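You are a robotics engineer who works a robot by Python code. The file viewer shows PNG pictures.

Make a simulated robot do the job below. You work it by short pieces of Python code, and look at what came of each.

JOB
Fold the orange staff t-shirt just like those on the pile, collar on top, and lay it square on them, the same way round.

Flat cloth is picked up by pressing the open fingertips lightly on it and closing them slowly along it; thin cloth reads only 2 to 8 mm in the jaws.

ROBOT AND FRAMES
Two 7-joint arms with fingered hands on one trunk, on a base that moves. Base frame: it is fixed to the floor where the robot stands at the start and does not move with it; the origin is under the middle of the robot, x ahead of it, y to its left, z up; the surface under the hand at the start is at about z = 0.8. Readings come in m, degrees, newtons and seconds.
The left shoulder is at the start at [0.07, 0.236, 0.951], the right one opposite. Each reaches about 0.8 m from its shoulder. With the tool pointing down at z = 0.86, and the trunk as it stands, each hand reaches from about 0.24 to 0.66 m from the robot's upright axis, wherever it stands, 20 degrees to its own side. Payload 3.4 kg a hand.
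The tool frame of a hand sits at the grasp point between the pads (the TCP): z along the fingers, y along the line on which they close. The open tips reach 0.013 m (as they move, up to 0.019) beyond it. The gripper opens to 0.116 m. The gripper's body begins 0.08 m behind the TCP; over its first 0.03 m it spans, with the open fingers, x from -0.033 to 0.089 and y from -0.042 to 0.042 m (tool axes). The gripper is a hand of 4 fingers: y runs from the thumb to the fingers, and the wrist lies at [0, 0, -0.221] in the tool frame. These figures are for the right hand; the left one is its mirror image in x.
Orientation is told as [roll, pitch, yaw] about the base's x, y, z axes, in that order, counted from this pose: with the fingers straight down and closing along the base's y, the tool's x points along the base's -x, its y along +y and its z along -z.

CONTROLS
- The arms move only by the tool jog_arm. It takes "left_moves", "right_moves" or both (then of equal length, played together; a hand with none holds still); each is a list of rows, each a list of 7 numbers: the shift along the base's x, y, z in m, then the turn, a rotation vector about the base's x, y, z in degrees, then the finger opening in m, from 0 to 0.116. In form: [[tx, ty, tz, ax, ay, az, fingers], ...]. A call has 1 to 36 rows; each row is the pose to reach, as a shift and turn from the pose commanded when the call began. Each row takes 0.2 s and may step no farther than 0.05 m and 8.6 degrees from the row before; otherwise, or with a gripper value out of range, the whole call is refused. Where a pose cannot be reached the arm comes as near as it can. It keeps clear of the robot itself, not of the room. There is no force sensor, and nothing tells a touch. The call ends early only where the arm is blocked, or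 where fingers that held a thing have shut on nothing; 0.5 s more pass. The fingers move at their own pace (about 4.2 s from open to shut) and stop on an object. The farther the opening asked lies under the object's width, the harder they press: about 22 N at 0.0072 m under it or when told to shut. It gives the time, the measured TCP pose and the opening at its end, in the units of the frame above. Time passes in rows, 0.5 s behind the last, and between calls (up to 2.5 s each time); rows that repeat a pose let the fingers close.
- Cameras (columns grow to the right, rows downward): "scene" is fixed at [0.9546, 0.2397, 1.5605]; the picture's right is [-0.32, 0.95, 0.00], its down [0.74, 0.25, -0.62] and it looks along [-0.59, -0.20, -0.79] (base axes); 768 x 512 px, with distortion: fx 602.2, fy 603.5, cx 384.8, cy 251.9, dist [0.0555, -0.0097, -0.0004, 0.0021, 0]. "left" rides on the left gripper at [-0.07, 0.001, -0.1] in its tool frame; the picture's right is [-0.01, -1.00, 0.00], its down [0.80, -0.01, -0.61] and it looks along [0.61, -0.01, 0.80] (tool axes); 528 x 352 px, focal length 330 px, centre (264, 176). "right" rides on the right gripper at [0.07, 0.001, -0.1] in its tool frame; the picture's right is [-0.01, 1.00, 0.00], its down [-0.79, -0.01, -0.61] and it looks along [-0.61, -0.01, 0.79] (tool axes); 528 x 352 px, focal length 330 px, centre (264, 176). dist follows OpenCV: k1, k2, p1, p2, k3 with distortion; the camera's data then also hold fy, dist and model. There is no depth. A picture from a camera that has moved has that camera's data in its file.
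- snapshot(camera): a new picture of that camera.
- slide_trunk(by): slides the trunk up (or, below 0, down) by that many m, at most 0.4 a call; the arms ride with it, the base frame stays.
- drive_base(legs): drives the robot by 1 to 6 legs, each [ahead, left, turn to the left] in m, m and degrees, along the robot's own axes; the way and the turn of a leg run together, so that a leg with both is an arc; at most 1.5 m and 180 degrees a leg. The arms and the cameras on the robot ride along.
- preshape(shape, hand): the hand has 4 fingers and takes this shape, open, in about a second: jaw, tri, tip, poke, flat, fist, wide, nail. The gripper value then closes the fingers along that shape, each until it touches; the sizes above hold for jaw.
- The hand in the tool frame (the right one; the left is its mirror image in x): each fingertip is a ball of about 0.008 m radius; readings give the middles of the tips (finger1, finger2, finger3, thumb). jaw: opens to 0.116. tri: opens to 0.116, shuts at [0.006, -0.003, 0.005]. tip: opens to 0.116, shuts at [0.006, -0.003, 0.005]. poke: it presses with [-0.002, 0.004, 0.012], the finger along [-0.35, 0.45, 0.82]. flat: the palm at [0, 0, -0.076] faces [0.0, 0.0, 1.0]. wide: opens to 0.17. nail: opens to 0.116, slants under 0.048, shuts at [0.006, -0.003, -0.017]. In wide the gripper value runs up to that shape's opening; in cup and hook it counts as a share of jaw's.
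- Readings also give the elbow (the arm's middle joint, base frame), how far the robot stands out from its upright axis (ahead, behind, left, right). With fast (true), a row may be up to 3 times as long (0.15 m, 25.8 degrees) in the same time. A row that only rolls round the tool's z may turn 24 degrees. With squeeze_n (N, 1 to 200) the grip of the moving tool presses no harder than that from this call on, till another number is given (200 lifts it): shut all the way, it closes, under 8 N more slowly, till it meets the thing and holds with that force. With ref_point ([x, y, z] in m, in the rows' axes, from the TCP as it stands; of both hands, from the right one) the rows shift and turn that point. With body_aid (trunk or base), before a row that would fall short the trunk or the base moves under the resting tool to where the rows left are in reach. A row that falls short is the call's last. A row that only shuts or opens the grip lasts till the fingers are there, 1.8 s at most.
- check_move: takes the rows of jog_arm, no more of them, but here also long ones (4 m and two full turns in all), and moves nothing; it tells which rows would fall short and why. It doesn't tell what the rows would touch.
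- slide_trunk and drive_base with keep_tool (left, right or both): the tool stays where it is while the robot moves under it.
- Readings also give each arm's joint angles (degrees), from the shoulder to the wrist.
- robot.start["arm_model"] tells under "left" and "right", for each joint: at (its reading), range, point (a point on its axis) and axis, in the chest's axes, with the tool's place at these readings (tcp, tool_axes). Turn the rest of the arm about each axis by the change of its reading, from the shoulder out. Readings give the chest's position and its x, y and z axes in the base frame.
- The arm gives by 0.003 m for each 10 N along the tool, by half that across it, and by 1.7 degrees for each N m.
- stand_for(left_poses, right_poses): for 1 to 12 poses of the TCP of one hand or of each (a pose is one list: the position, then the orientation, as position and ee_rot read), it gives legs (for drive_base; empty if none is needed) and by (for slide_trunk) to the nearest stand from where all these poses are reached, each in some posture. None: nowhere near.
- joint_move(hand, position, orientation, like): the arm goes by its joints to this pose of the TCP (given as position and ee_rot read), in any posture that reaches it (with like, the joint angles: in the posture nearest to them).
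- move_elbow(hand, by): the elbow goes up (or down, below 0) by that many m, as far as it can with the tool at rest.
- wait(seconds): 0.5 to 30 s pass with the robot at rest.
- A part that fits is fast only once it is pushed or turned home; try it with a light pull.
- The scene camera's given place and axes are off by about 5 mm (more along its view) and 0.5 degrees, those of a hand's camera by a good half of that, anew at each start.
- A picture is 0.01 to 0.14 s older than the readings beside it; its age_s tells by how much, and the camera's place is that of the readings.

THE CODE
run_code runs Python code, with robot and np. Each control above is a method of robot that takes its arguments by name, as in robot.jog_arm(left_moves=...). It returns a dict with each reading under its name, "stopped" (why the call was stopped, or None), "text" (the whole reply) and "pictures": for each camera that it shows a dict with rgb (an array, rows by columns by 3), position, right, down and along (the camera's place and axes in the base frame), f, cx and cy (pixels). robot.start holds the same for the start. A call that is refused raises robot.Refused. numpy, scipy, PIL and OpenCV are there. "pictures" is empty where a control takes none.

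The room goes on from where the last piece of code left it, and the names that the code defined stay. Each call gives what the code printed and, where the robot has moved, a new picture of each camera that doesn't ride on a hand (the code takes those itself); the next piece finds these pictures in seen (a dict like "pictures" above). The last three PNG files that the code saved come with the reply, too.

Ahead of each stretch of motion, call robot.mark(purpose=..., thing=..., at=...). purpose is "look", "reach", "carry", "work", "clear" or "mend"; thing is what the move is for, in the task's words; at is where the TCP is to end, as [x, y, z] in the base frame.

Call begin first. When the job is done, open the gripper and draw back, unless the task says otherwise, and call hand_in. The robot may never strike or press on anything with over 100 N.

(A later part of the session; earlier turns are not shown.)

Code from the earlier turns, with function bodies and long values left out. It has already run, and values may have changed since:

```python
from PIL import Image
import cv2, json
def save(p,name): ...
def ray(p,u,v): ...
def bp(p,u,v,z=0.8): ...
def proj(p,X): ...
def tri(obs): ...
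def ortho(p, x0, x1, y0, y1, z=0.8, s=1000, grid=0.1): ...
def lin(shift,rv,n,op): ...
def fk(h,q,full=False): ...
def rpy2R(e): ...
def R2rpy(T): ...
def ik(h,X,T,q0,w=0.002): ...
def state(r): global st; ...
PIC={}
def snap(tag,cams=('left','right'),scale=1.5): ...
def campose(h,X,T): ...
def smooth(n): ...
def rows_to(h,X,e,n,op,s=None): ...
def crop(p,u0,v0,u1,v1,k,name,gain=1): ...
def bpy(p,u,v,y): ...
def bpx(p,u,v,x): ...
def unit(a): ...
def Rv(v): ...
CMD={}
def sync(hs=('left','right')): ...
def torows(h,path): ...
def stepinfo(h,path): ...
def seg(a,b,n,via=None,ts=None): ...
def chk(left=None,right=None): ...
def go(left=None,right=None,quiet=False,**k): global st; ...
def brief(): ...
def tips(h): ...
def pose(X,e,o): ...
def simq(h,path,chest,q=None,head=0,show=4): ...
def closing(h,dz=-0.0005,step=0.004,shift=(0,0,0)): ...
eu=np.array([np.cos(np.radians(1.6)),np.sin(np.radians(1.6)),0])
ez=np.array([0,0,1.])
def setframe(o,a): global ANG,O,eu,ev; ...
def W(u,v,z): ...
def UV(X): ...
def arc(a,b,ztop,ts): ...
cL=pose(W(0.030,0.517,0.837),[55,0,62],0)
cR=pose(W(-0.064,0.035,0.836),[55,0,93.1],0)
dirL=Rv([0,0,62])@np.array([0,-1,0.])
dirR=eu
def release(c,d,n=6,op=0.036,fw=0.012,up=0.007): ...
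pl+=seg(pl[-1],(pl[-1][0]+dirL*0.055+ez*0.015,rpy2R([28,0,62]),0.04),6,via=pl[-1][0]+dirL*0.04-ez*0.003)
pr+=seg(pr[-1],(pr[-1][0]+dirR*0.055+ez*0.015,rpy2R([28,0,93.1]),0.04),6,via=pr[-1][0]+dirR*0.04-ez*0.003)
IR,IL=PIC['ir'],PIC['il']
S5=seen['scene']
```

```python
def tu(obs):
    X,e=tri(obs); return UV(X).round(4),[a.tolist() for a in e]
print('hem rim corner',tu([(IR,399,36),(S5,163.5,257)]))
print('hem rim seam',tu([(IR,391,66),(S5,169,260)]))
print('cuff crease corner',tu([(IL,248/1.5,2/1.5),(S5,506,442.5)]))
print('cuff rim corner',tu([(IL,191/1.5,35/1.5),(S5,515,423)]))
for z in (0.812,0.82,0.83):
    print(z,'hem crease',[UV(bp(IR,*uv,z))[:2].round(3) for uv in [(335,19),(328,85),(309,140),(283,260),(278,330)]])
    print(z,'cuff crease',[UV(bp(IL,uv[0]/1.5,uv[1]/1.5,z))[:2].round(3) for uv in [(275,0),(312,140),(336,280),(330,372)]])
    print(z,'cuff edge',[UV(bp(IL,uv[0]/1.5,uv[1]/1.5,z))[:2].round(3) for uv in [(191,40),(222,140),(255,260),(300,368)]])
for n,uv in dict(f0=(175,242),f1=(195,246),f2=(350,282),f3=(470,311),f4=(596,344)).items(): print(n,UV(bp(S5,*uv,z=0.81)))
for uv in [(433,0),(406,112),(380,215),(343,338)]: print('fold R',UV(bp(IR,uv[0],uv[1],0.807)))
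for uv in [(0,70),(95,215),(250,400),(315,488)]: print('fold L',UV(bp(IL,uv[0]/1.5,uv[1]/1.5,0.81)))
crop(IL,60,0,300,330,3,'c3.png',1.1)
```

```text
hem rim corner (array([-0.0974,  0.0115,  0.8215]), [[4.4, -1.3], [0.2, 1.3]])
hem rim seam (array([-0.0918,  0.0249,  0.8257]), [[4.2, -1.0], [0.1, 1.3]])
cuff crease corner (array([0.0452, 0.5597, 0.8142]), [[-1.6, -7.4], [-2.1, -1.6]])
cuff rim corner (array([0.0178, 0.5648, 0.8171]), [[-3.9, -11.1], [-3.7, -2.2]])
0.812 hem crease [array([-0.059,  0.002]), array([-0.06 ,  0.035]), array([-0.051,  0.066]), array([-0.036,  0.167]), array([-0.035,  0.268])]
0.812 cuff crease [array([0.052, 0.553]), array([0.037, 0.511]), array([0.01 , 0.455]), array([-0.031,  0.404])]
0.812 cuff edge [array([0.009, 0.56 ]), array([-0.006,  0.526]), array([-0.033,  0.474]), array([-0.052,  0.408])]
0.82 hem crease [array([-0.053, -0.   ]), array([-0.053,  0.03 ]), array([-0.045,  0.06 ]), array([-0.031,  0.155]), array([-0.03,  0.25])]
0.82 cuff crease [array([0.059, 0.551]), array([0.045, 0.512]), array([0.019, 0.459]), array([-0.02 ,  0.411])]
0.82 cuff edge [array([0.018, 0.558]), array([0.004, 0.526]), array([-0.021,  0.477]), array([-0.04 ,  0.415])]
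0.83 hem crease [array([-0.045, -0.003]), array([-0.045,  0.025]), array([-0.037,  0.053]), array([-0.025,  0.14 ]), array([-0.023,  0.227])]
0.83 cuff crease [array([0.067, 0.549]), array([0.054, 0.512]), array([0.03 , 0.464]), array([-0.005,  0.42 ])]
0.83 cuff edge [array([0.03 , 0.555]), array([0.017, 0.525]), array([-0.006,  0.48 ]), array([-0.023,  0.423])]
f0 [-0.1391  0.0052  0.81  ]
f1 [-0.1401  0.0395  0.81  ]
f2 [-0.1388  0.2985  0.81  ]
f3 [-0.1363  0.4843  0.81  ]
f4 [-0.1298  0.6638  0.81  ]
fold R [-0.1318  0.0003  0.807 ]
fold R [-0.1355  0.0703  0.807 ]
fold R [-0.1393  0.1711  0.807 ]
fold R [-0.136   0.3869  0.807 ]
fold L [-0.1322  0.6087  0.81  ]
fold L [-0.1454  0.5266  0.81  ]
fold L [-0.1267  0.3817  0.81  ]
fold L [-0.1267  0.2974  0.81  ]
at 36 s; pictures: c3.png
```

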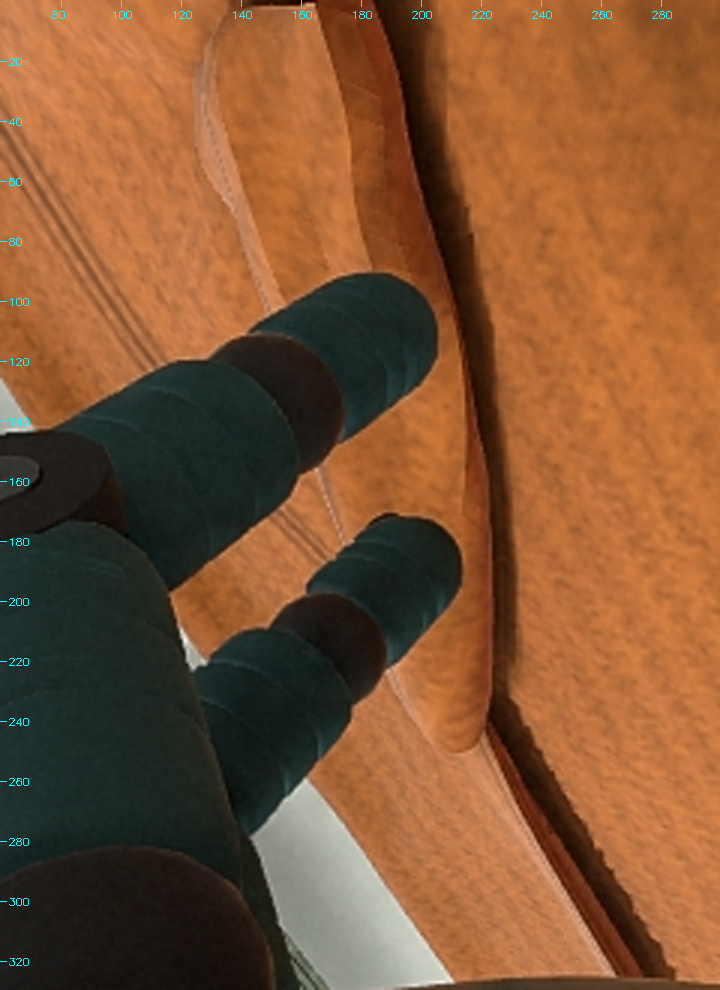

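```python
def tipose(P,T,op,side=1):
    # pose with the middle of the finger pair on tool-y side `side` at P
    return (np.array(P)-T@np.array([0,side*(op/2+0.008),0.005]),T,op)
TLs=rpy2R([-12,0,69]); TRs=rpy2R([-12,0,93.1]); op=0.06
dL=Rv([0,0,69])@np.array([0,-1,0.])
p0L=W(-0.003,0.508,0.819)-dL*0.025; p0R=W(-0.114,0.04,0.819)
def stroke(h,p0,d,T,L):
    a=tipose(p0+ez*0.028,T,op); b=tipose(p0,T,op); c=tipose(p0+d*L-ez*0.001,T,op); e=tipose(p0+d*(L+0.025)+ez*0.04,T,op)
    return seg(CMD[h],a,7,via=(CMD[h][0]+a[0])/2+ez*0.015)+seg(a,b,3)+seg(b,c,9)+seg(c,e,3,via=c[0]+d*0.02)
pl=stroke('left',p0L,dL,TLs,0.10); pr=stroke('right',p0R,eu,TRs,0.092)
if chk(pl,pr):
    robot.mark(purpose="mend",thing="stroke the turned-back cuff and hem corner flat",at=list(pl[-1][0]))
    go(pl,pr); snap('j',scale=1.5)
```

```text
left 22 max step 0.021 m 7.5 deg
right 22 max step 0.021 m 7.4 deg
right hand would fall short: row 7, 8 (row 7: joint 4 at its end (1 is at the shoulder); short by 0.003 m and 1.0 degrees; another posture of the arm reaches the last pose; with body_aid the robot looks for a place from which the rows are in reach)
left fingertips at the last pose, as now bent (base frame): [[0.701, 0.214, 0.861], [0.687, 0.179, 0.861], [0.737, 0.16, 0.872], [0.75, 0.194, 0.872]]
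right fingertips at the last pose, as now bent (base frame): [[0.634, -0.249, 0.861], [0.632, -0.211, 0.861], [0.685, -0.208, 0.872], [0.687, -0.246, 0.872]]
at 36 s; pictures: scene
```

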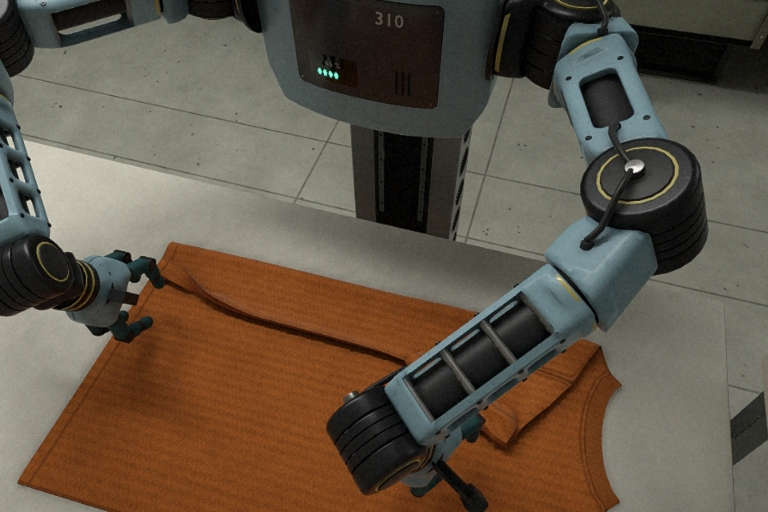

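```python
TRs=rpy2R([-4,0,93.1])
pr=stroke('right',p0R,eu,TRs,0.092)
if chk(pl,pr):
    robot.mark(purpose="mend",thing="stroke the turned-back cuff and hem corner flat",at=list(pl[-1][0]))
    go(pl,pr); snap('j',scale=1.5)
```

```text
left 22 max step 0.021 m 7.5 deg
right 22 max step 0.021 m 5.9 deg
every row is in reach
left fingertips at the last pose, as now bent (base frame): [[0.701, 0.214, 0.861], [0.687, 0.179, 0.861], [0.737, 0.16, 0.872], [0.75, 0.194, 0.872]]
right fingertips at the last pose, as now bent (base frame): [[0.634, -0.249, 0.859], [0.632, -0.211, 0.859], [0.686, -0.208, 0.863], [0.688, -0.246, 0.863]]
left pos [0.7175, 0.1873, 0.8711] err [-0.1 -0.  -0.7] rot [-11.9, 0.0, 68.8] open 0.0595 q [101.2, 49.9, -114.5, 106.0, -94.7, 62.9, 36.4] elb [0.481, 0.425, 1.178]
right pos [0.66, -0.2289, 0.8663] err [ 0.7 -0.  -0.3] rot [-4.0, -0.1, 93.3] open 0.0595 q [101.6, 55.8, -114.8, 112.8, 86.8, -70.9, -127.3] elb [0.451, -0.451, 1.175]
t 41.1 base [0.2123, -0.0012, -0.4] chest [0.2149, -0.0011, 1.1511]
at 41 s; pictures: scene, j_left.png, j_right.png
```

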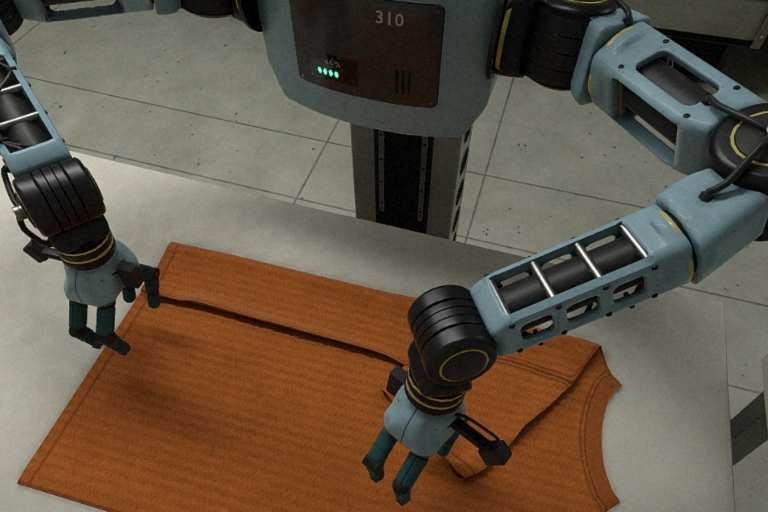

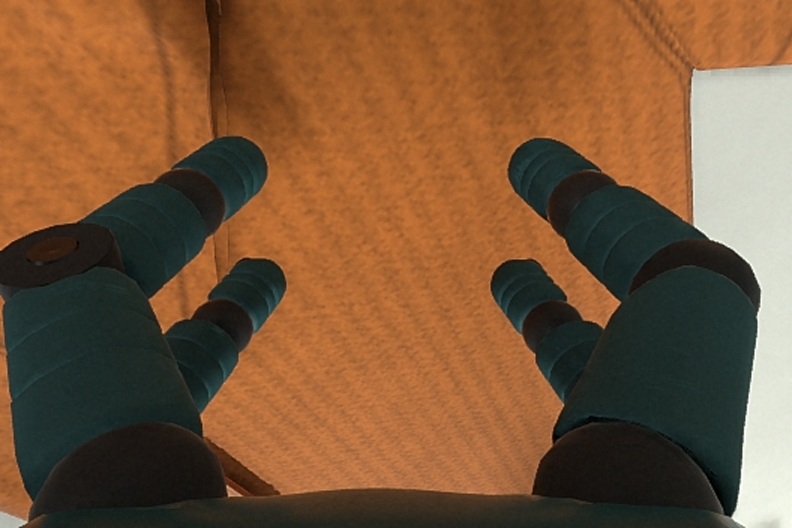

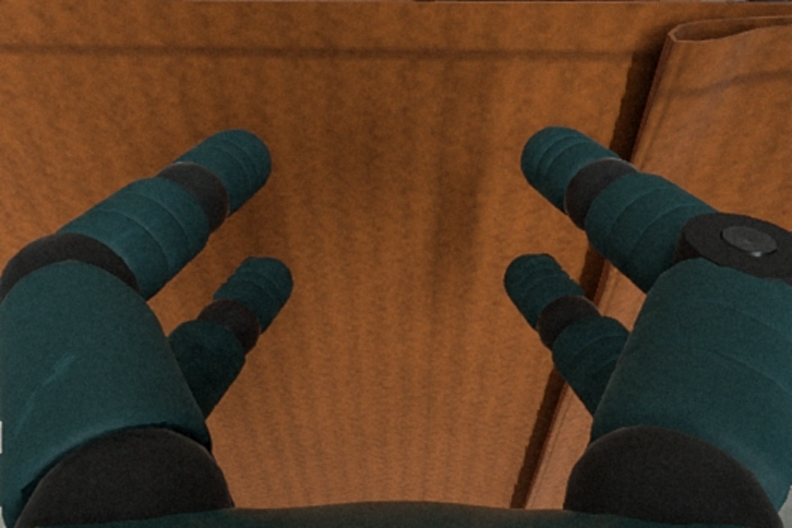

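```python
JL=PIC['jl']; print('far pit',UV(bp(JL,692/1.5,69/1.5,0.804)), 'far hem',UV(bp(seen['scene'],18,483,0.804)))
gl=pose(W(0.323,0.508,0.865),[0,0,62],0.04); gr=pose(W(0.211,0.034,0.86),[0,0,93.1],0.04)
robot.mark(purpose="reach",thing="far sleeve and far hem corner of the orange t-shirt",at=list(W(0.323,0.508,0.8135)))
st=robot.drive_base(legs=[[0.115,0,0]]); print(st['stopped']); sync(); brief()
pl=seg(CMD['left'],gl,7); pr=seg(CMD['right'],gr,7)
if chk(pl,pr):
    go(pl,pr); snap('k',scale=1.5)
```

```text
far pit [0.2442 0.4154 0.804 ] far hem [ 0.2465 -0.0002  0.804 ]
None
left pos [0.8328, 0.1867, 0.8716] err [0. 0. 0.] rot [-12.0, 0.0, 68.8] open 0.0595 q [101.2, 50.0, -114.5, 106.0, -94.7, 62.9, 36.3] elb [0.596, 0.424, 1.178]
right pos [0.7752, -0.2302, 0.8667] err [0. 0. 0.] rot [-4.1, 0.0, 93.3] open 0.0595 q [101.6, 55.9, -114.9, 112.9, 86.7, -70.9, -127.3] elb [0.566, -0.453, 1.175]
t 43.2 base [0.3273, -0.002, -0.6] chest [0.33, -0.0024, 1.1511]
left 7 max step 0.020 m 2.5 deg
right 7 max step 0.010 m 0.8 deg
every row is in reach
left fingertips at the last pose, as now bent (base frame): [[0.892, 0.288, 0.86], [0.874, 0.254, 0.861], [0.941, 0.219, 0.861], [0.959, 0.251, 0.86]]
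right fingertips at the last pose, as now bent (base frame): [[0.793, -0.246, 0.855], [0.791, -0.208, 0.855], [0.867, -0.204, 0.855], [0.869, -0.242, 0.855]]
left pos [0.9168, 0.2536, 0.8643] err [ 0.7 -0.1 -0.7] rot [0.0, 0.0, 61.8] open 0.0398 q [94.3, 35.6, -110.5, 65.1, -79.0, 75.2, -0.1] elb [0.64, 0.368, 1.159]
right pos [0.8302, -0.2257, 0.8598] err [ 0.3 -0.1 -0.2] rot [0.1, 0.0, 93.3] open 0.039 q [97.3, 45.1, -111.5, 93.5, 94.2, -73.3, -137.1] elb [0.604, -0.416, 1.168]
t 45.2 base [0.3273, -0.002, -0.6] chest [0.3313, -0.0023, 1.1511]
at 45 s; pictures: scene, k_left.png, k_right.png
```

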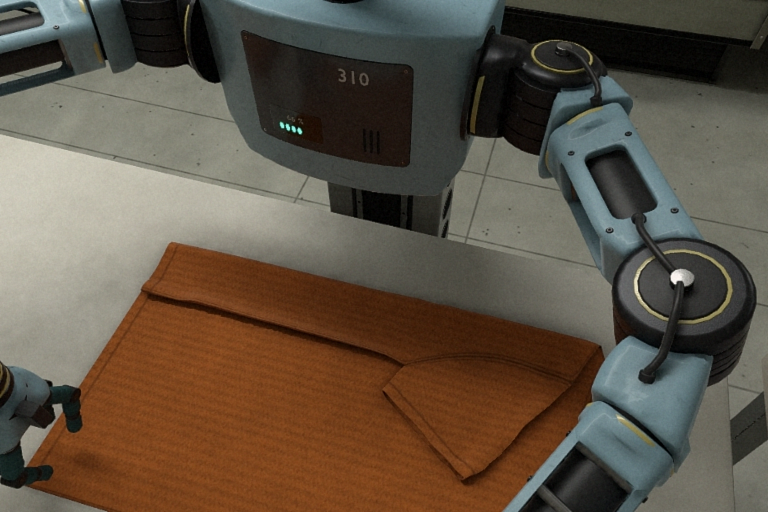

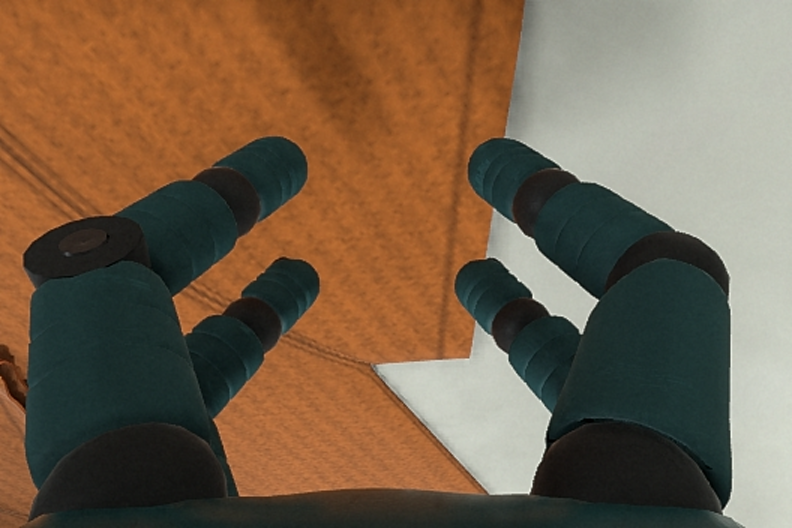

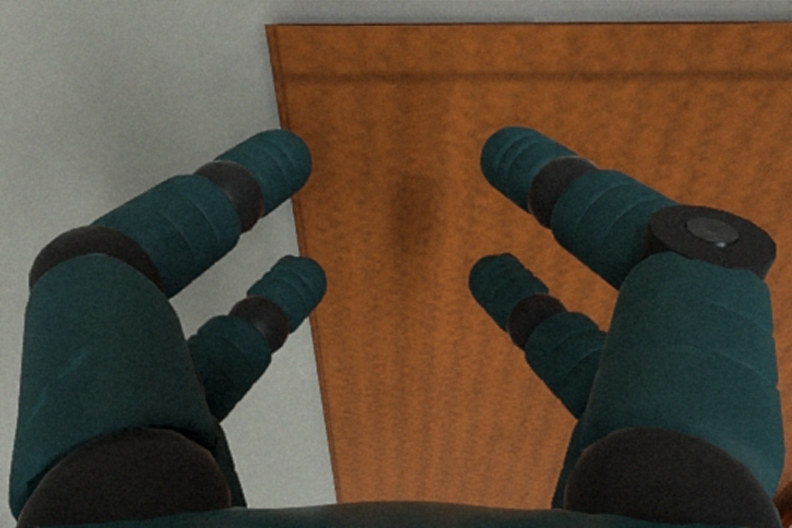

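```python
KL,KR=PIC['kl'],PIC['kr']
c1=UV(bp(KL,525/1.5,0,0.804));c2=UV(bp(KL,470/1.5,358/1.5,0.804)); print('cuff',c1,c2,'pit',UV(bp(KL,372/1.5,366/1.5,0.804)))
n=unit([c1[1]-c2[1],-(c1[0]-c2[0])]); print(n,[ (UV(t)[:2]-c2[:2])@n for t in tips('left')])
print('hem',UV(bp(KR,265.5/1.5,24/1.5,0.804)),UV(bp(KR,337/1.5,500/1.5,0.804)),UV(bp(KR,791/1.5,20/1.5,0.804)),[UV(t) for t in tips('right')])
S6=seen['scene']
for nme,uv in dict(tip=(465,480),cuff=(383,389),pit=(405,365),hem=(143,290),f0=(172,242),f2=(350,282),f3=(470,311),f4=(598,344)).items(): print(nme,UV(bp(S6,*uv,z=0.81)))
```

```text
cuff [0.3785 0.5265 0.804 ] [0.2993 0.3972 0.804 ] pit [0.2564 0.4162 0.804 ]
[ 0.8528 -0.5222] [np.float64(-0.0651904647135308), np.float64(-0.06497144378803214), np.float64(-0.010170446406016713), np.float64(-0.009390110607159654)]
hem [ 0.2486 -0.0036  0.804 ] [0.249  0.2681 0.804 ] [ 0.0975 -0.0039  0.804 ] [array([0.183 , 0.0144, 0.8555]), array([0.1827, 0.0525, 0.8548]), array([0.2393, 0.0529, 0.8548]), array([0.2395, 0.0149, 0.8547])]
tip [0.1041 0.5217 0.81  ]
cuff [0.0168 0.3941 0.81  ]
pit [-0.0255  0.4139  0.81  ]
hem [-0.0423  0.0034  0.81  ]
f0 [-0.1378  0.0006  0.81  ]
f2 [-0.1388  0.2985  0.81  ]
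f3 [-0.1363  0.4843  0.81  ]
f4 [-0.1306  0.6664  0.81  ]
at 45 s; pictures: none, as the robot has not moved
```

```python
gl=pose(W(0.3225,0.508,0.8138),[0,0,62],0.04); gr=pose(W(0.211,0.032,0.8135),[0,0,93.1],0.04)
ts=[0.3,0.6,0.8,0.92,1,1]
go(seg(CMD['left'],gl,6,ts=ts),seg(CMD['right'],gr,6,ts=ts))
eL=st['left_position'][2]-gl[0][2]; eR=st['right_position'][2]-gr[0][2]
if 0.0005<eL<0.004 and 0.0005<eR<0.004:
    robot.mark(purpose="work",thing="pinch the far edge of the orange t-shirt",at=list(gl[0]))
    go(closing('left',shift=-dirL*0.018),closing('right',shift=-eu*0.018))
snap('l',scale=1.5)
```

```text
left pos [0.9163, 0.2536, 0.8151] err [ 0.7 -0.1  1.3] rot [-0.2, -0.1, 61.9] open 0.0402 q [88.7, 33.5, -111.1, 61.3, -80.3, 70.1, -1.1] elb [0.644, 0.359, 1.135]
right pos [0.8301, -0.2277, 0.8153] err [ 0.1 -0.1  1.8] rot [0.0, 0.0, 93.3] open 0.0397 q [93.2, 43.1, -114.3, 90.4, 92.2, -67.8, -137.5] elb [0.611, -0.409, 1.151]
t 46.8 base [0.3273, -0.0021, -0.6] chest [0.3301, -0.0025, 1.151]
left pos [0.9001, 0.2622, 0.8134] err [0.4 0.1 0.1] rot [-0.1, 0.0, 61.9] open 0.0144 q [89.7, 37.9, -111.9, 68.1, -81.7, 69.3, 1.3] elb [0.634, 0.377, 1.139]
right pos [0.8134, -0.2279, 0.8147] err [1.4 0.7 1.7] rot [-0.1, -0.1, 93.3] open 0.0131 q [93.7, 45.9, -114.8, 95.6, 90.3, -67.5, -134.7] elb [0.602, -0.42, 1.152]
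t 49.7 base [0.3273, -0.002, -0.6] chest [0.3308, -0.0021, 1.1509]
at 50 s; pictures: scene, l_left.png, l_right.png
```

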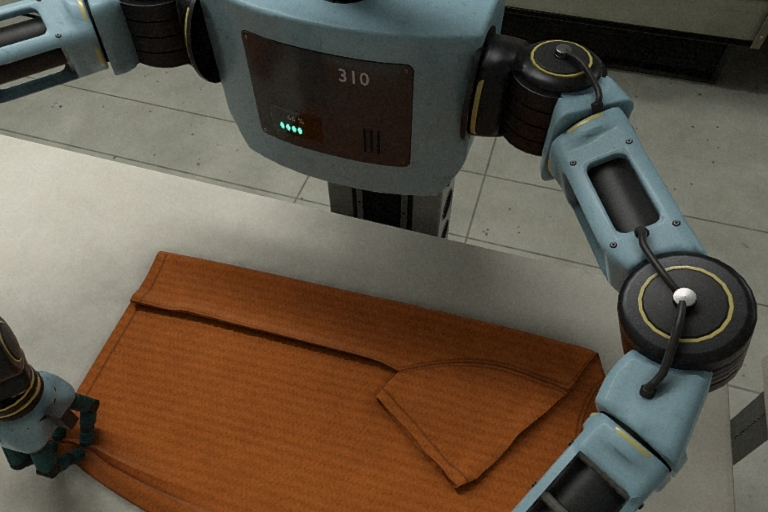

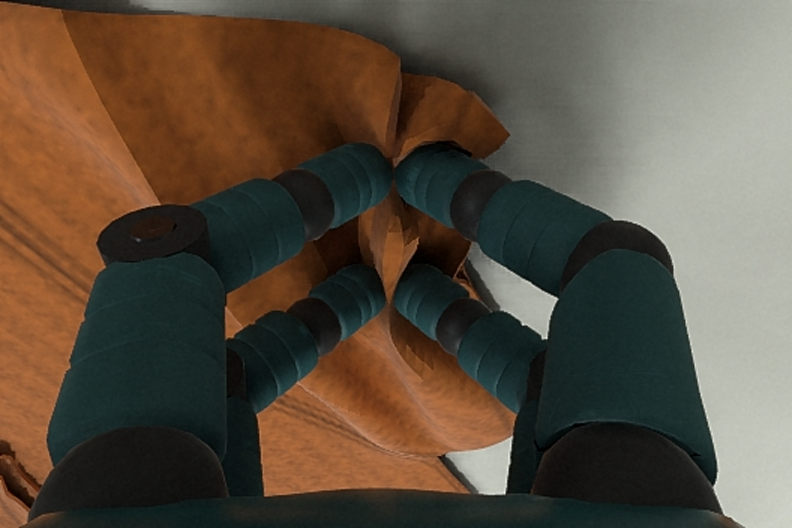

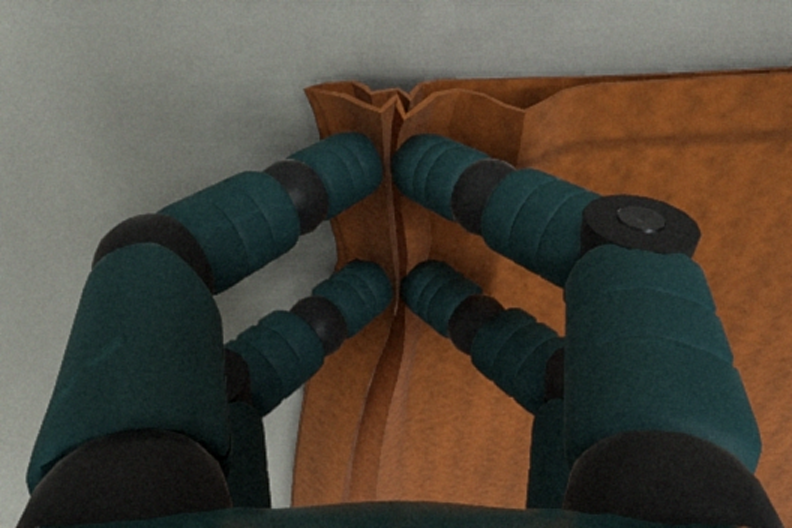

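```python
S7=seen['scene']
def omask(p):
    im=cv2.GaussianBlur(p['rgb'],(0,0),0.7).astype(float); return (im[...,0]-im[...,2])/(im[...,0]+im[...,2]+10)
def topedge(p,us,v0,v1,thr=0.3):
    m=omask(p); out=[]
    for u in us:
        col=m[v0:v1,u]; i=np.argmax(col>thr)
        if i>0: out.append((u,v0+i-1+(thr-col[i-1])/(col[i]-col[i-1])))
    return out
for Sx in (S6,S7):
    pts=np.array([UV(bp(Sx,u,v,0.81)) for u,v in topedge(Sx,range(180,596,30),200,400)]); print(pts[:,:2].round(3).tolist())
for nme,uv in dict(tip=(458,490),cuff=(376,395),pit=(399,371),hem=(131,301),f0=(160,251),f4=(597,352)).items(): print(nme,UV(bp(S7,*uv,z=0.81)))
LR=PIC['lr']; print([UV(bp(LR,u/1.5,v/1.5,0.802)) for u,v in [(450,79),(600,75),(790,68),(293,500)]])
print(UV(st['left_position']),UV(st['right_position']))
crop(S7,0,220,300,512,4,'c1.png',1.4)
```

```text
[[-0.138, 0.015], [-0.139, 0.066], [-0.139, 0.117], [-0.139, 0.168], [-0.138, 0.218], [-0.137, 0.267], [-0.137, 0.315], [-0.137, 0.362], [-0.138, 0.409], [-0.137, 0.454], [-0.136, 0.499], [-0.136, 0.543], [-0.135, 0.586], [-0.134, 0.628]]
[[-0.117, 0.025], [-0.12, 0.075], [-0.121, 0.125], [-0.122, 0.175], [-0.122, 0.224], [-0.122, 0.272], [-0.123, 0.319], [-0.124, 0.366], [-0.125, 0.412], [-0.125, 0.457], [-0.125, 0.501], [-0.124, 0.545], [-0.122, 0.587], [-0.121, 0.629]]
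tip [0.1178 0.5157 0.81  ]
cuff [0.0276 0.3874 0.81  ]
pit [-0.0145  0.4082  0.81  ]
hem [-0.0199 -0.0036  0.81  ]
f0 [-0.1162 -0.0087  0.81  ]
f4 [-0.1173  0.6658  0.81  ]
[array([ 0.182, -0.002,  0.802]), array([ 0.1489, -0.0027,  0.802 ]), array([ 0.1077, -0.004 ,  0.802 ]), array([0.2415, 0.1832, 0.802 ])]
[0.3075 0.5173 0.8134] [0.1944 0.0326 0.8147]
at 50 s; pictures: c1.png
```

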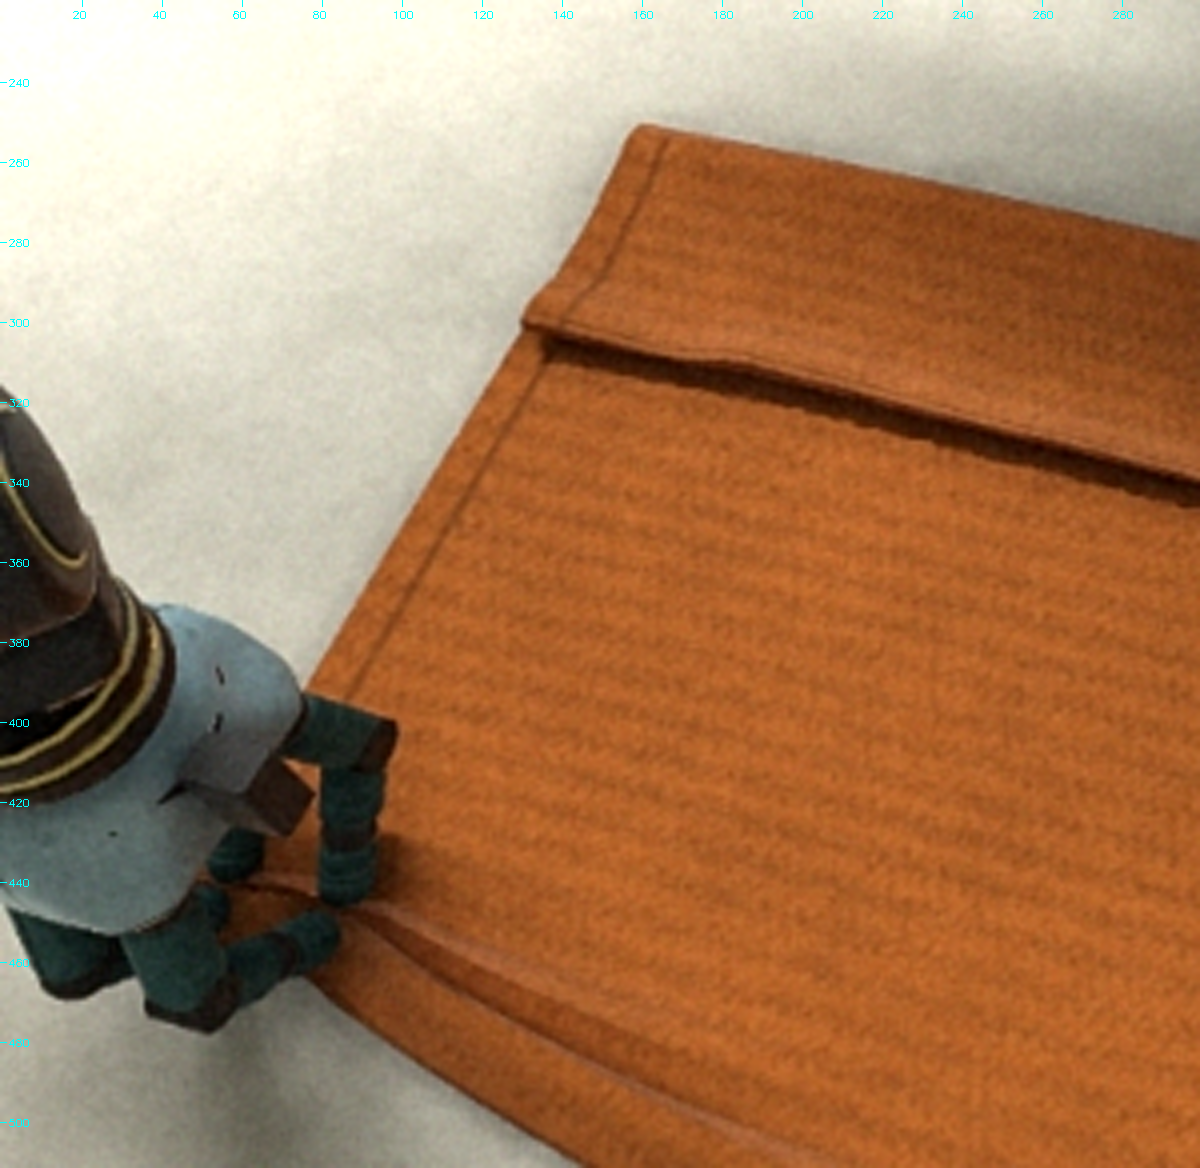

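```python
setframe(W(0.020,-0.006,0)[:2],3.8)
aL,aR=CMD['left'],CMD['right']; print(UV(aL[0]),UV(aR[0]))
vL,vR=UV(aL[0])[1],UV(aR[0])[1]
bL=pose(W(-0.016,vL,0.834),[-32,0,124],0); bR=pose(W(0.098,vR,0.829),[-32,0,93.8],0)
t1=smooth(13)*0.48
pl1,pr1=arc(aL,bL,0.948,t1),arc(aR,bR,0.847,t1)
pl2,pr2=arc(aL,bL,0.948,0.52+smooth(13)*0.48),arc(aR,bR,0.847,0.55+smooth(13)*0.45)
ok=chk(pl1,pr1)
ch=np.array(st['chest position'])
for h,p1,p2 in (('left',pl1,pl2),('right',pr1,pr2)):
    q=simq(h,p1,ch,show=13)
    for b in (0.05,0.1,0.15,0.19): q=simq(h,p1[-1:],ch-[b,0,0],q,show=0)
    print('after drive',q.round()); simq(h,p2,ch-[0.19,0,0],q,show=5)
if ok:
    robot.mark(purpose="work",thing="fold the far side of the orange t-shirt over its back",at=list(bL[0]))
    go(pl1,pr1); snap('m',scale=1.5)
```

```text
[0.2935 0.5198 0.8133] [0.1735 0.0359 0.813 ]
left 13 max step 0.022 m 3.3 deg
right 13 max step 0.005 m 1.5 deg
every row is in reach
left fingertips at the last pose, as now bent (base frame): [[0.749, 0.271, 0.946], [0.749, 0.233, 0.943], [0.765, 0.233, 0.946], [0.764, 0.27, 0.95]]
right fingertips at the last pose, as now bent (base frame): [[0.772, -0.25, 0.843], [0.768, -0.212, 0.842], [0.785, -0.211, 0.846], [0.789, -0.249, 0.846]]
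left 12 [ 113.   69. -112.  130. -100.   81.   62.] 0.000 0.0 elbow [0.52 0.48 1.19]
after drive [ 103.   39. -108.   77.  -91.   73.   39.]
left 4 [ 107.   54. -112.  111. -107.   75.   74.] 0.000 0.0 elbow [0.39 0.44 1.19]
left 9 [  99.   56. -119.  127. -128.   79.  108.] 0.000 0.0 elbow [0.38 0.44 1.17]
left 12 [  94.   52. -121.  125. -135.   80.  118.] 0.000 0.0 elbow [0.4  0.43 1.15]
right 12 [  99.   62. -118.  122.   69.  -63. -118.] 0.000 0.0 elbow [ 0.55 -0.47  1.16]
after drive [  90.   33. -108.   65.   90.  -60. -149.]
right 4 [  92.   42. -111.   84.   77.  -53. -135.] 0.000 0.0 elbow [ 0.43 -0.4   1.15]
right 9 [  91.   47. -114.   93.   63.  -48. -123.] 0.000 0.0 elbow [ 0.41 -0.42  1.14]
right 12 [  90.   48. -114.   95.   57.  -46. -119.] 0.000 0.0 elbow [ 0.41 -0.43  1.14]
left pos [0.7559, 0.2526, 0.9473] err [0.9 0.1 0.2] rot [-15.3, -4.5, 91.7] open 0.0142 q [113.9, 69.7, -113.6, 130.3, -100.3, 80.6, 62.6] elb [0.517, 0.479, 1.19]
right pos [0.7769, -0.2306, 0.8461] err [ 0.2  0.4 -0.3] rot [-15.1, 0.1, 93.2] open 0.0126 q [99.1, 60.5, -117.8, 121.0, 69.2, -63.0, -117.7] elb [0.549, -0.466, 1.164]
t 53.0 base [0.3273, -0.002, -0.6] chest [0.3299, -0.0021, 1.1522]
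at 53 s; pictures: scene, m_left.png, m_right.png
```

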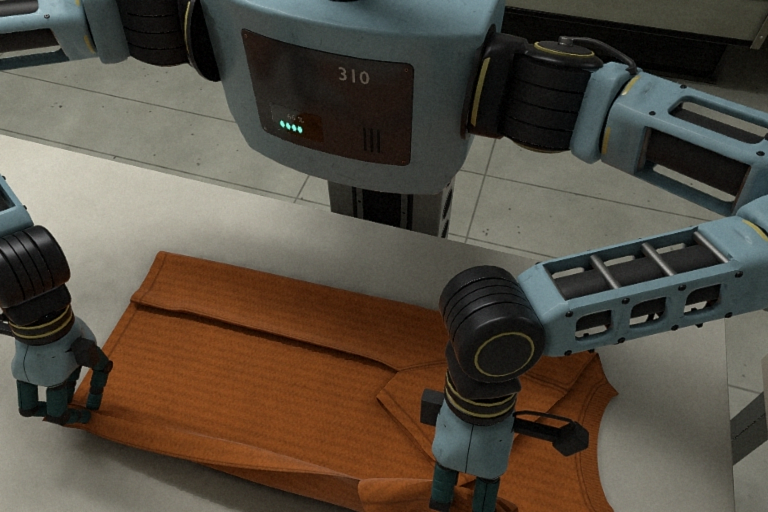

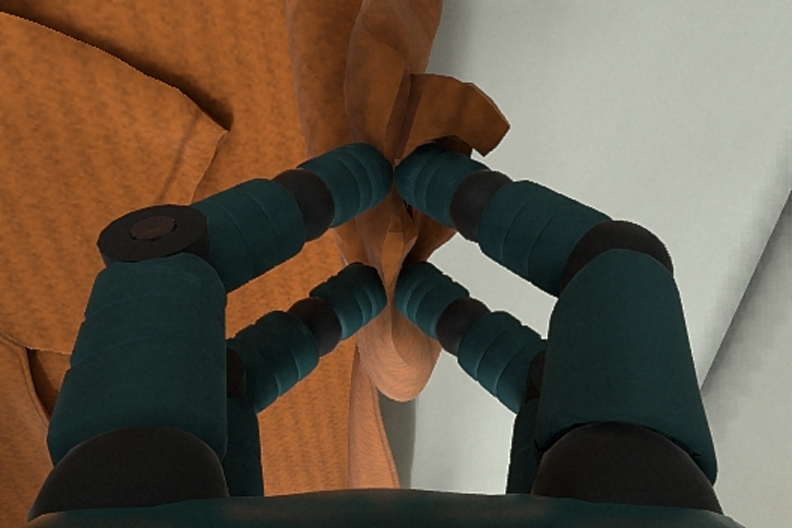

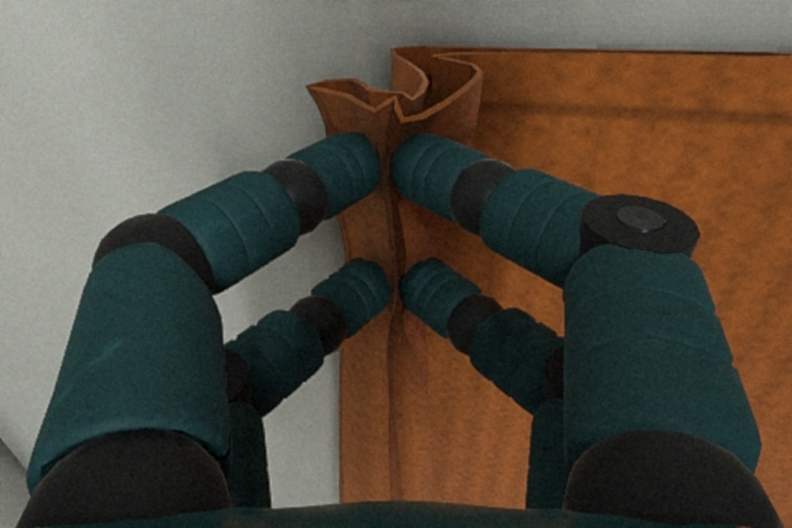

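```python
st=robot.drive_base(legs=[[-0.19,0,0]],keep_tool='both'); print(st['stopped']); brief(); sync()
pl2,pr2=arc(aL,bL,0.948,0.53+smooth(13)*0.47),arc(aR,bR,0.847,0.6+smooth(13)*0.4)
if chk(pl2,pr2):
    go(pl2,pr2); snap('n',scale=1.5)
S8=robot.snapshot(camera='scene')['pictures']['scene']
Image.fromarray(ortho(S8,0.35,0.9,-0.35,0.5,z=0.808,s=1300,grid=0.05)).save('o1.png')
```

```text
None
left pos [0.7566, 0.253, 0.9467] err [ 1.6  0.5 -0.4] rot [-15.1, -4.5, 91.8] open 0.0142 q [104.6, 39.9, -110.6, 78.0, -90.0, 72.5, 39.9] elb [0.434, 0.388, 1.199]
right pos [0.7782, -0.2305, 0.8456] err [ 1.5  0.5 -0.8] rot [-15.4, -0.1, 93.2] open 0.0126 q [90.3, 31.8, -108.7, 64.7, 90.2, -59.8, -148.9] elb [0.451, -0.361, 1.144]
t 57.7 base [0.138, 0.0025, -0.8] chest [0.1422, -0.0001, 1.1516]
left 13 max step 0.035 m 4.8 deg
right 13 max step 0.018 m 4.3 deg
every row is in reach
left fingertips at the last pose, as now bent (base frame): [[0.575, 0.254, 0.83], [0.596, 0.222, 0.829], [0.608, 0.229, 0.837], [0.587, 0.26, 0.839]]
right fingertips at the last pose, as now bent (base frame): [[0.733, -0.253, 0.825], [0.729, -0.215, 0.823], [0.744, -0.214, 0.831], [0.748, -0.252, 0.833]]
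left pos [0.5905, 0.2414, 0.8347] err [-0.4 -0.2  0.7] rot [-31.8, -0.1, 123.8] open 0.0141 q [97.6, 51.8, -124.5, 126.1, -134.1, 78.4, 120.4] elb [0.401, 0.433, 1.161]
right pos [0.7361, -0.2334, 0.8291] err [-0.6  0.2  0.1] rot [-31.8, -0.2, 93.7] open 0.0126 q [90.6, 47.7, -114.4, 94.9, 58.1, -45.7, -119.4] elb [0.407, -0.424, 1.143]
t 61.2 base [0.1381, 0.0025, -0.8] chest [0.1411, -0.0003, 1.1524]
at 61 s; pictures: scene, n_left.png, n_right.png, o1.png
```

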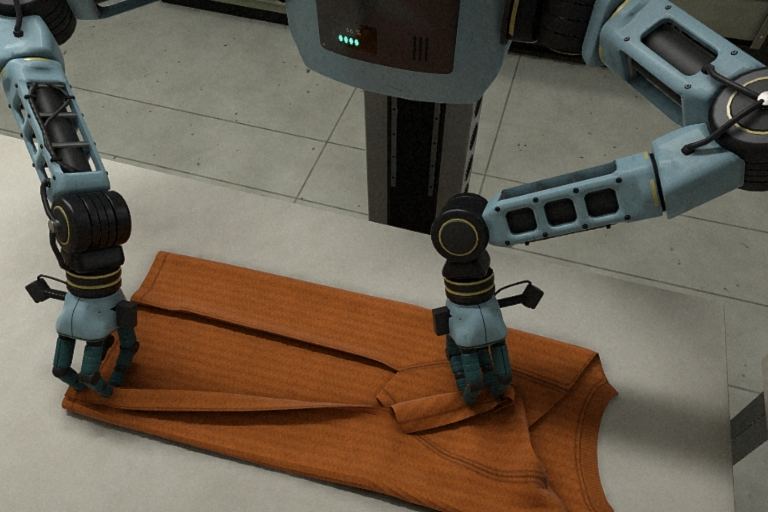

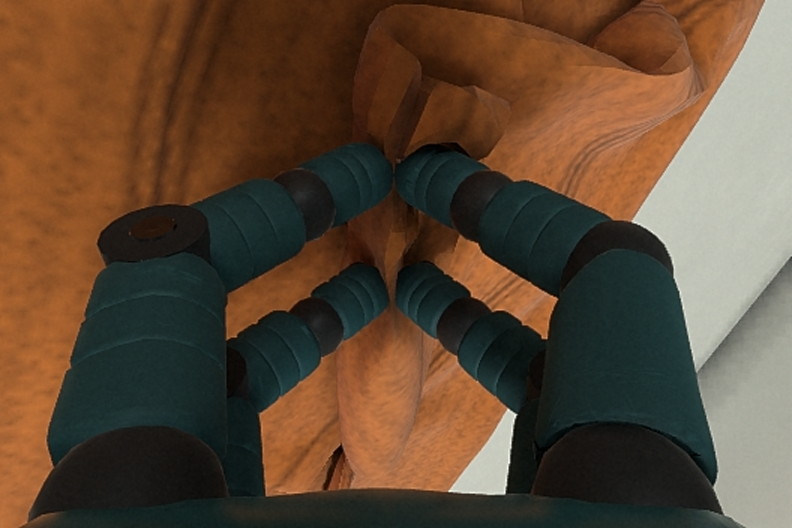

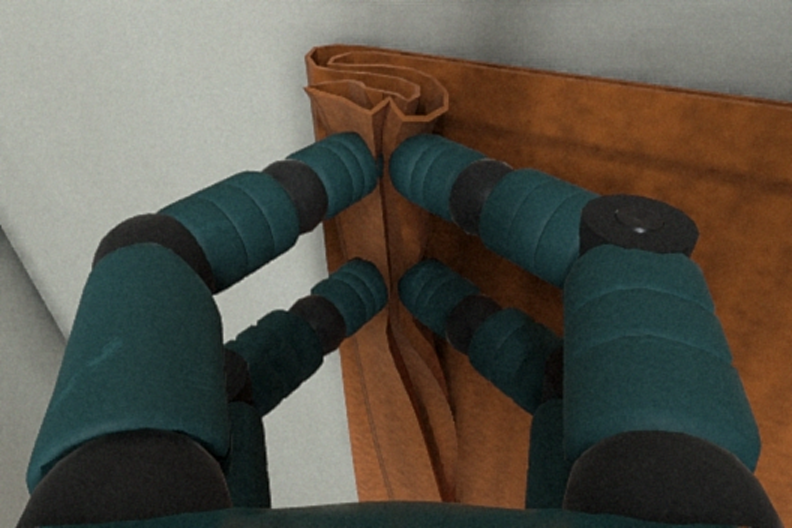

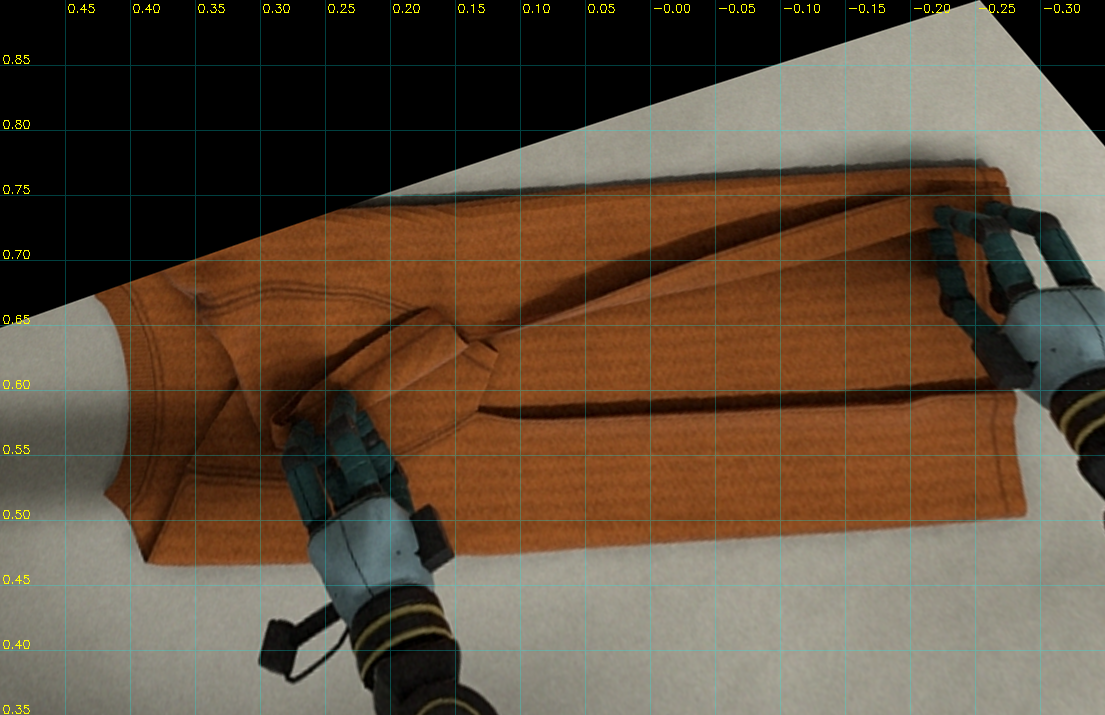

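```python
NL=PIC['nl']
for uv in [(762,0),(700,120),(635,218),(505,410),(450,490)]: print('far fold',UV(bp(NL,uv[0]/1.5,uv[1]/1.5,0.806)))
dL=Rv([0,0,121])@np.array([0,1.,0]); dR=-eu
TLs=rpy2R([0,0,121]); TRs=rpy2R([0,0,93.8]); op=0.06
def letgo(h,d,T,back):
    X,T0,_=CMD[h]
    a=[(X+d*0.004*i+ez*0.002*i,T0,[0.016,0.02,0.025,0.03][i-1]) for i in range(1,5)]
    b=(X-d*back+ez*0.03,T,op)
    return a+seg(a[-1],b,7,via=a[-1][0]+ez*0.028)
pl=letgo('left',dL,TLs,0.02); pr=letgo('right',dR,TRs,0.025)
if chk(pl,pr):
    robot.mark(purpose="work",thing="let go of the far side and smooth it flat",at=list(pl[-1][0]))
    go(pl,pr); snap('o',scale=1.5)
    S9=robot.snapshot(camera='scene')['pictures']['scene']
    Image.fromarray(ortho(S9,0.35,0.9,-0.35,0.5,z=0.815,s=1300,grid=0.05)).save('o1.png')
```

```text
far fold [0.1328 0.6453 0.806 ]
far fold [0.1466 0.598  0.806 ]
far fold [0.147  0.5472 0.806 ]
far fold [0.1451 0.4232 0.806 ]
far fold [0.1432 0.3595 0.806 ]
left 11 max step 0.009 m 5.9 deg
right 11 max step 0.010 m 5.9 deg
every row is in reach
left fingertips at the last pose, as now bent (base frame): [[0.592, 0.264, 0.864], [0.611, 0.231, 0.864], [0.625, 0.24, 0.863], [0.606, 0.271, 0.864]]
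right fingertips at the last pose, as now bent (base frame): [[0.756, -0.251, 0.858], [0.752, -0.213, 0.857], [0.769, -0.212, 0.856], [0.773, -0.25, 0.856]]
left pos [0.6078, 0.252, 0.8636] err [-0.2  0.1 -0.4] rot [0.0, 0.0, 121.1] open 0.0594 q [99.6, 56.5, -113.2, 104.5, -88.7, 73.9, 78.5] elb [0.385, 0.447, 1.17]
right pos [0.7618, -0.2313, 0.859] err [0.2 0.7 0. ] rot [-0.1, -0.1, 93.7] open 0.0595 q [89.1, 21.1, -106.4, 43.8, 101.7, -77.6, -162.7] elb [0.469, -0.313, 1.14]
t 64.4 base [0.1381, 0.0025, -0.8] chest [0.1418, 0.0004, 1.1524]
at 64 s; pictures: scene, o_left.png, o_right.png, o1.png
```

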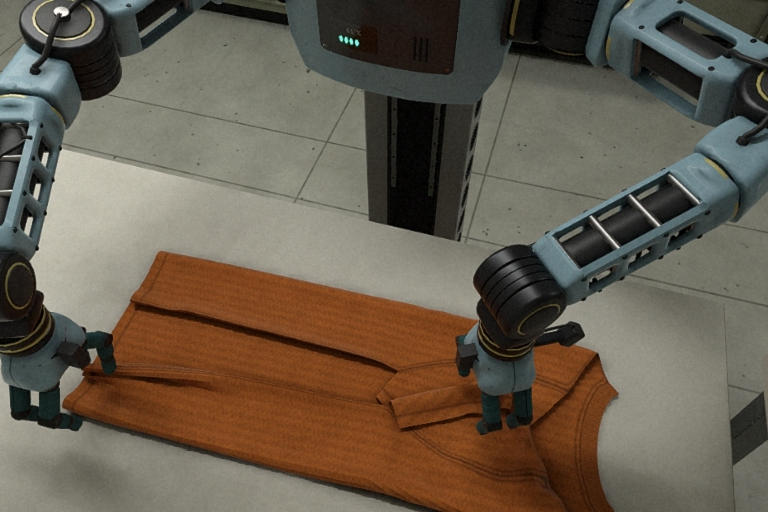

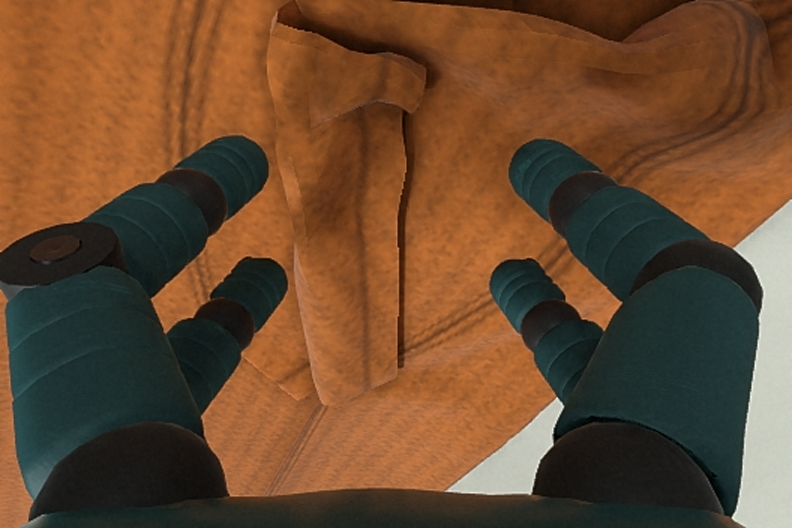

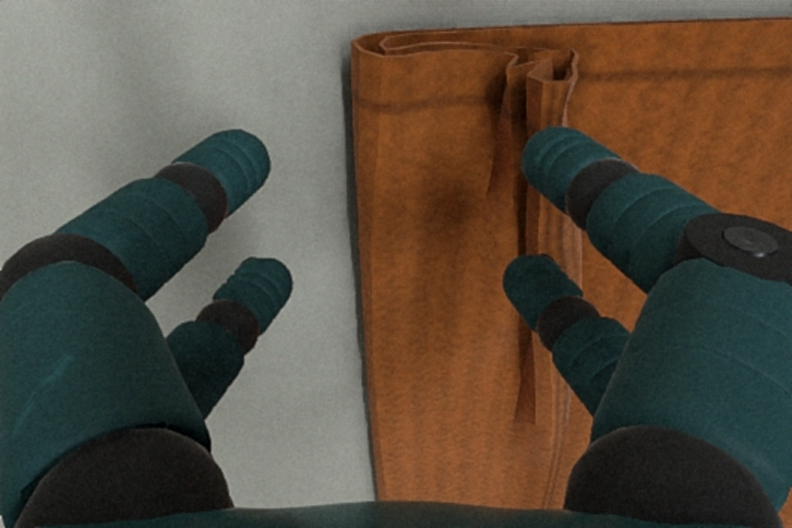

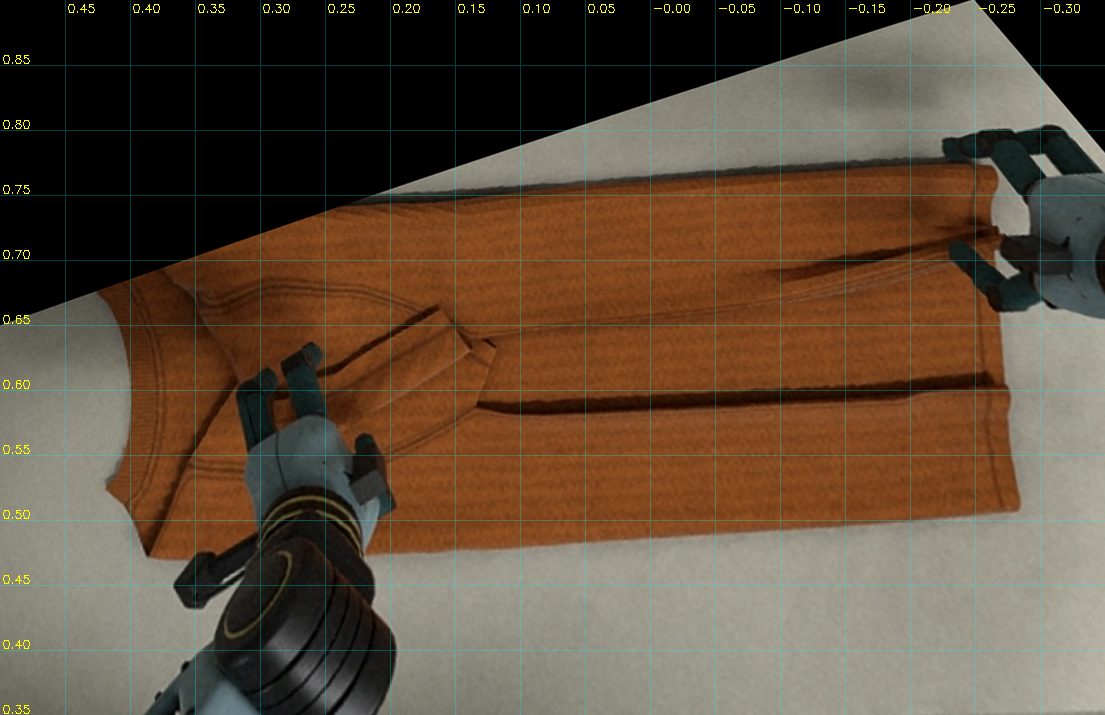

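```python
OL,OR=PIC['ol'],PIC['or']
print('cuff low corner',tu([(OL,398/1.5,375/1.5),(S9,400.5,428.5)]))
for z in (0.815,0.822):
    print(z,'free',[UV(bp(OL,u/1.5,v/1.5,z))[:2].round(3) for u,v in [(425,80),(405,150),(400,250),(398,370)]])
    print(z,'crease',[UV(bp(OL,u/1.5,v/1.5,z))[:2].round(3) for u,v in [(268,50),(280,170),(295,280),(320,400)]])
    print(z,'hem',[UV(bp(OR,u/1.5,v/1.5,z))[:2].round(3) for u,v in [(510,65),(578,55),(525,400),(585,400)]])
print('far fold',[UV(bp(OR,u/1.5,v/1.5,0.805))[:2].round(3) for u,v in [(351,42),(358,250),(375,495)]],[UV(bp(OL,u/1.5,v/1.5,0.806))[:2].round(3) for u,v in [(790,200),(735,247),(555,398),(450,490)]])
print([UV(t).round(3) for t in tips('left')]); print([UV(t).round(3) for t in tips('right')])
crop(S9,360,330,640,512,4,'c1.png',1.5)
```

```text
cuff low corner (array([0.0515, 0.4366, 0.8166]), [[-0.5, 0.3], [0.1, 0.3]])
0.815 free [array([-0.002,  0.555]), array([0.003, 0.533]), array([0.02 , 0.497]), array([0.051, 0.438])]
0.815 crease [array([-0.045,  0.541]), array([-0.03 ,  0.507]), array([-0.009,  0.466]), array([0.028, 0.402])]
0.815 hem [array([0.091, 0.008]), array([0.073, 0.005]), array([0.065, 0.157]), array([0.037, 0.157])]
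0.822 free [array([-0.003,  0.556]), array([0.002, 0.536]), array([0.018, 0.502]), array([0.047, 0.446])]
0.822 crease [array([-0.045,  0.544]), array([-0.03 ,  0.511]), array([-0.01 ,  0.472]), array([0.025, 0.411])]
0.822 hem [array([0.092, 0.006]), array([0.075, 0.003]), array([0.068, 0.148]), array([0.041, 0.148])]
far fold [array([0.136, 0.004]), array([0.138, 0.078]), array([0.138, 0.262])] [array([0.138, 0.577]), array([0.138, 0.554]), array([0.136, 0.447]), array([0.136, 0.346])]
[array([-0.041,  0.529,  0.859]), array([-0.023,  0.494,  0.858]), array([0.045, 0.529, 0.858]), array([0.027, 0.562, 0.858])]
[array([0.085, 0.017, 0.853]), array([0.086, 0.056, 0.854]), array([0.162, 0.055, 0.854]), array([0.161, 0.017, 0.854])]
at 64 s; pictures: c1.png
```

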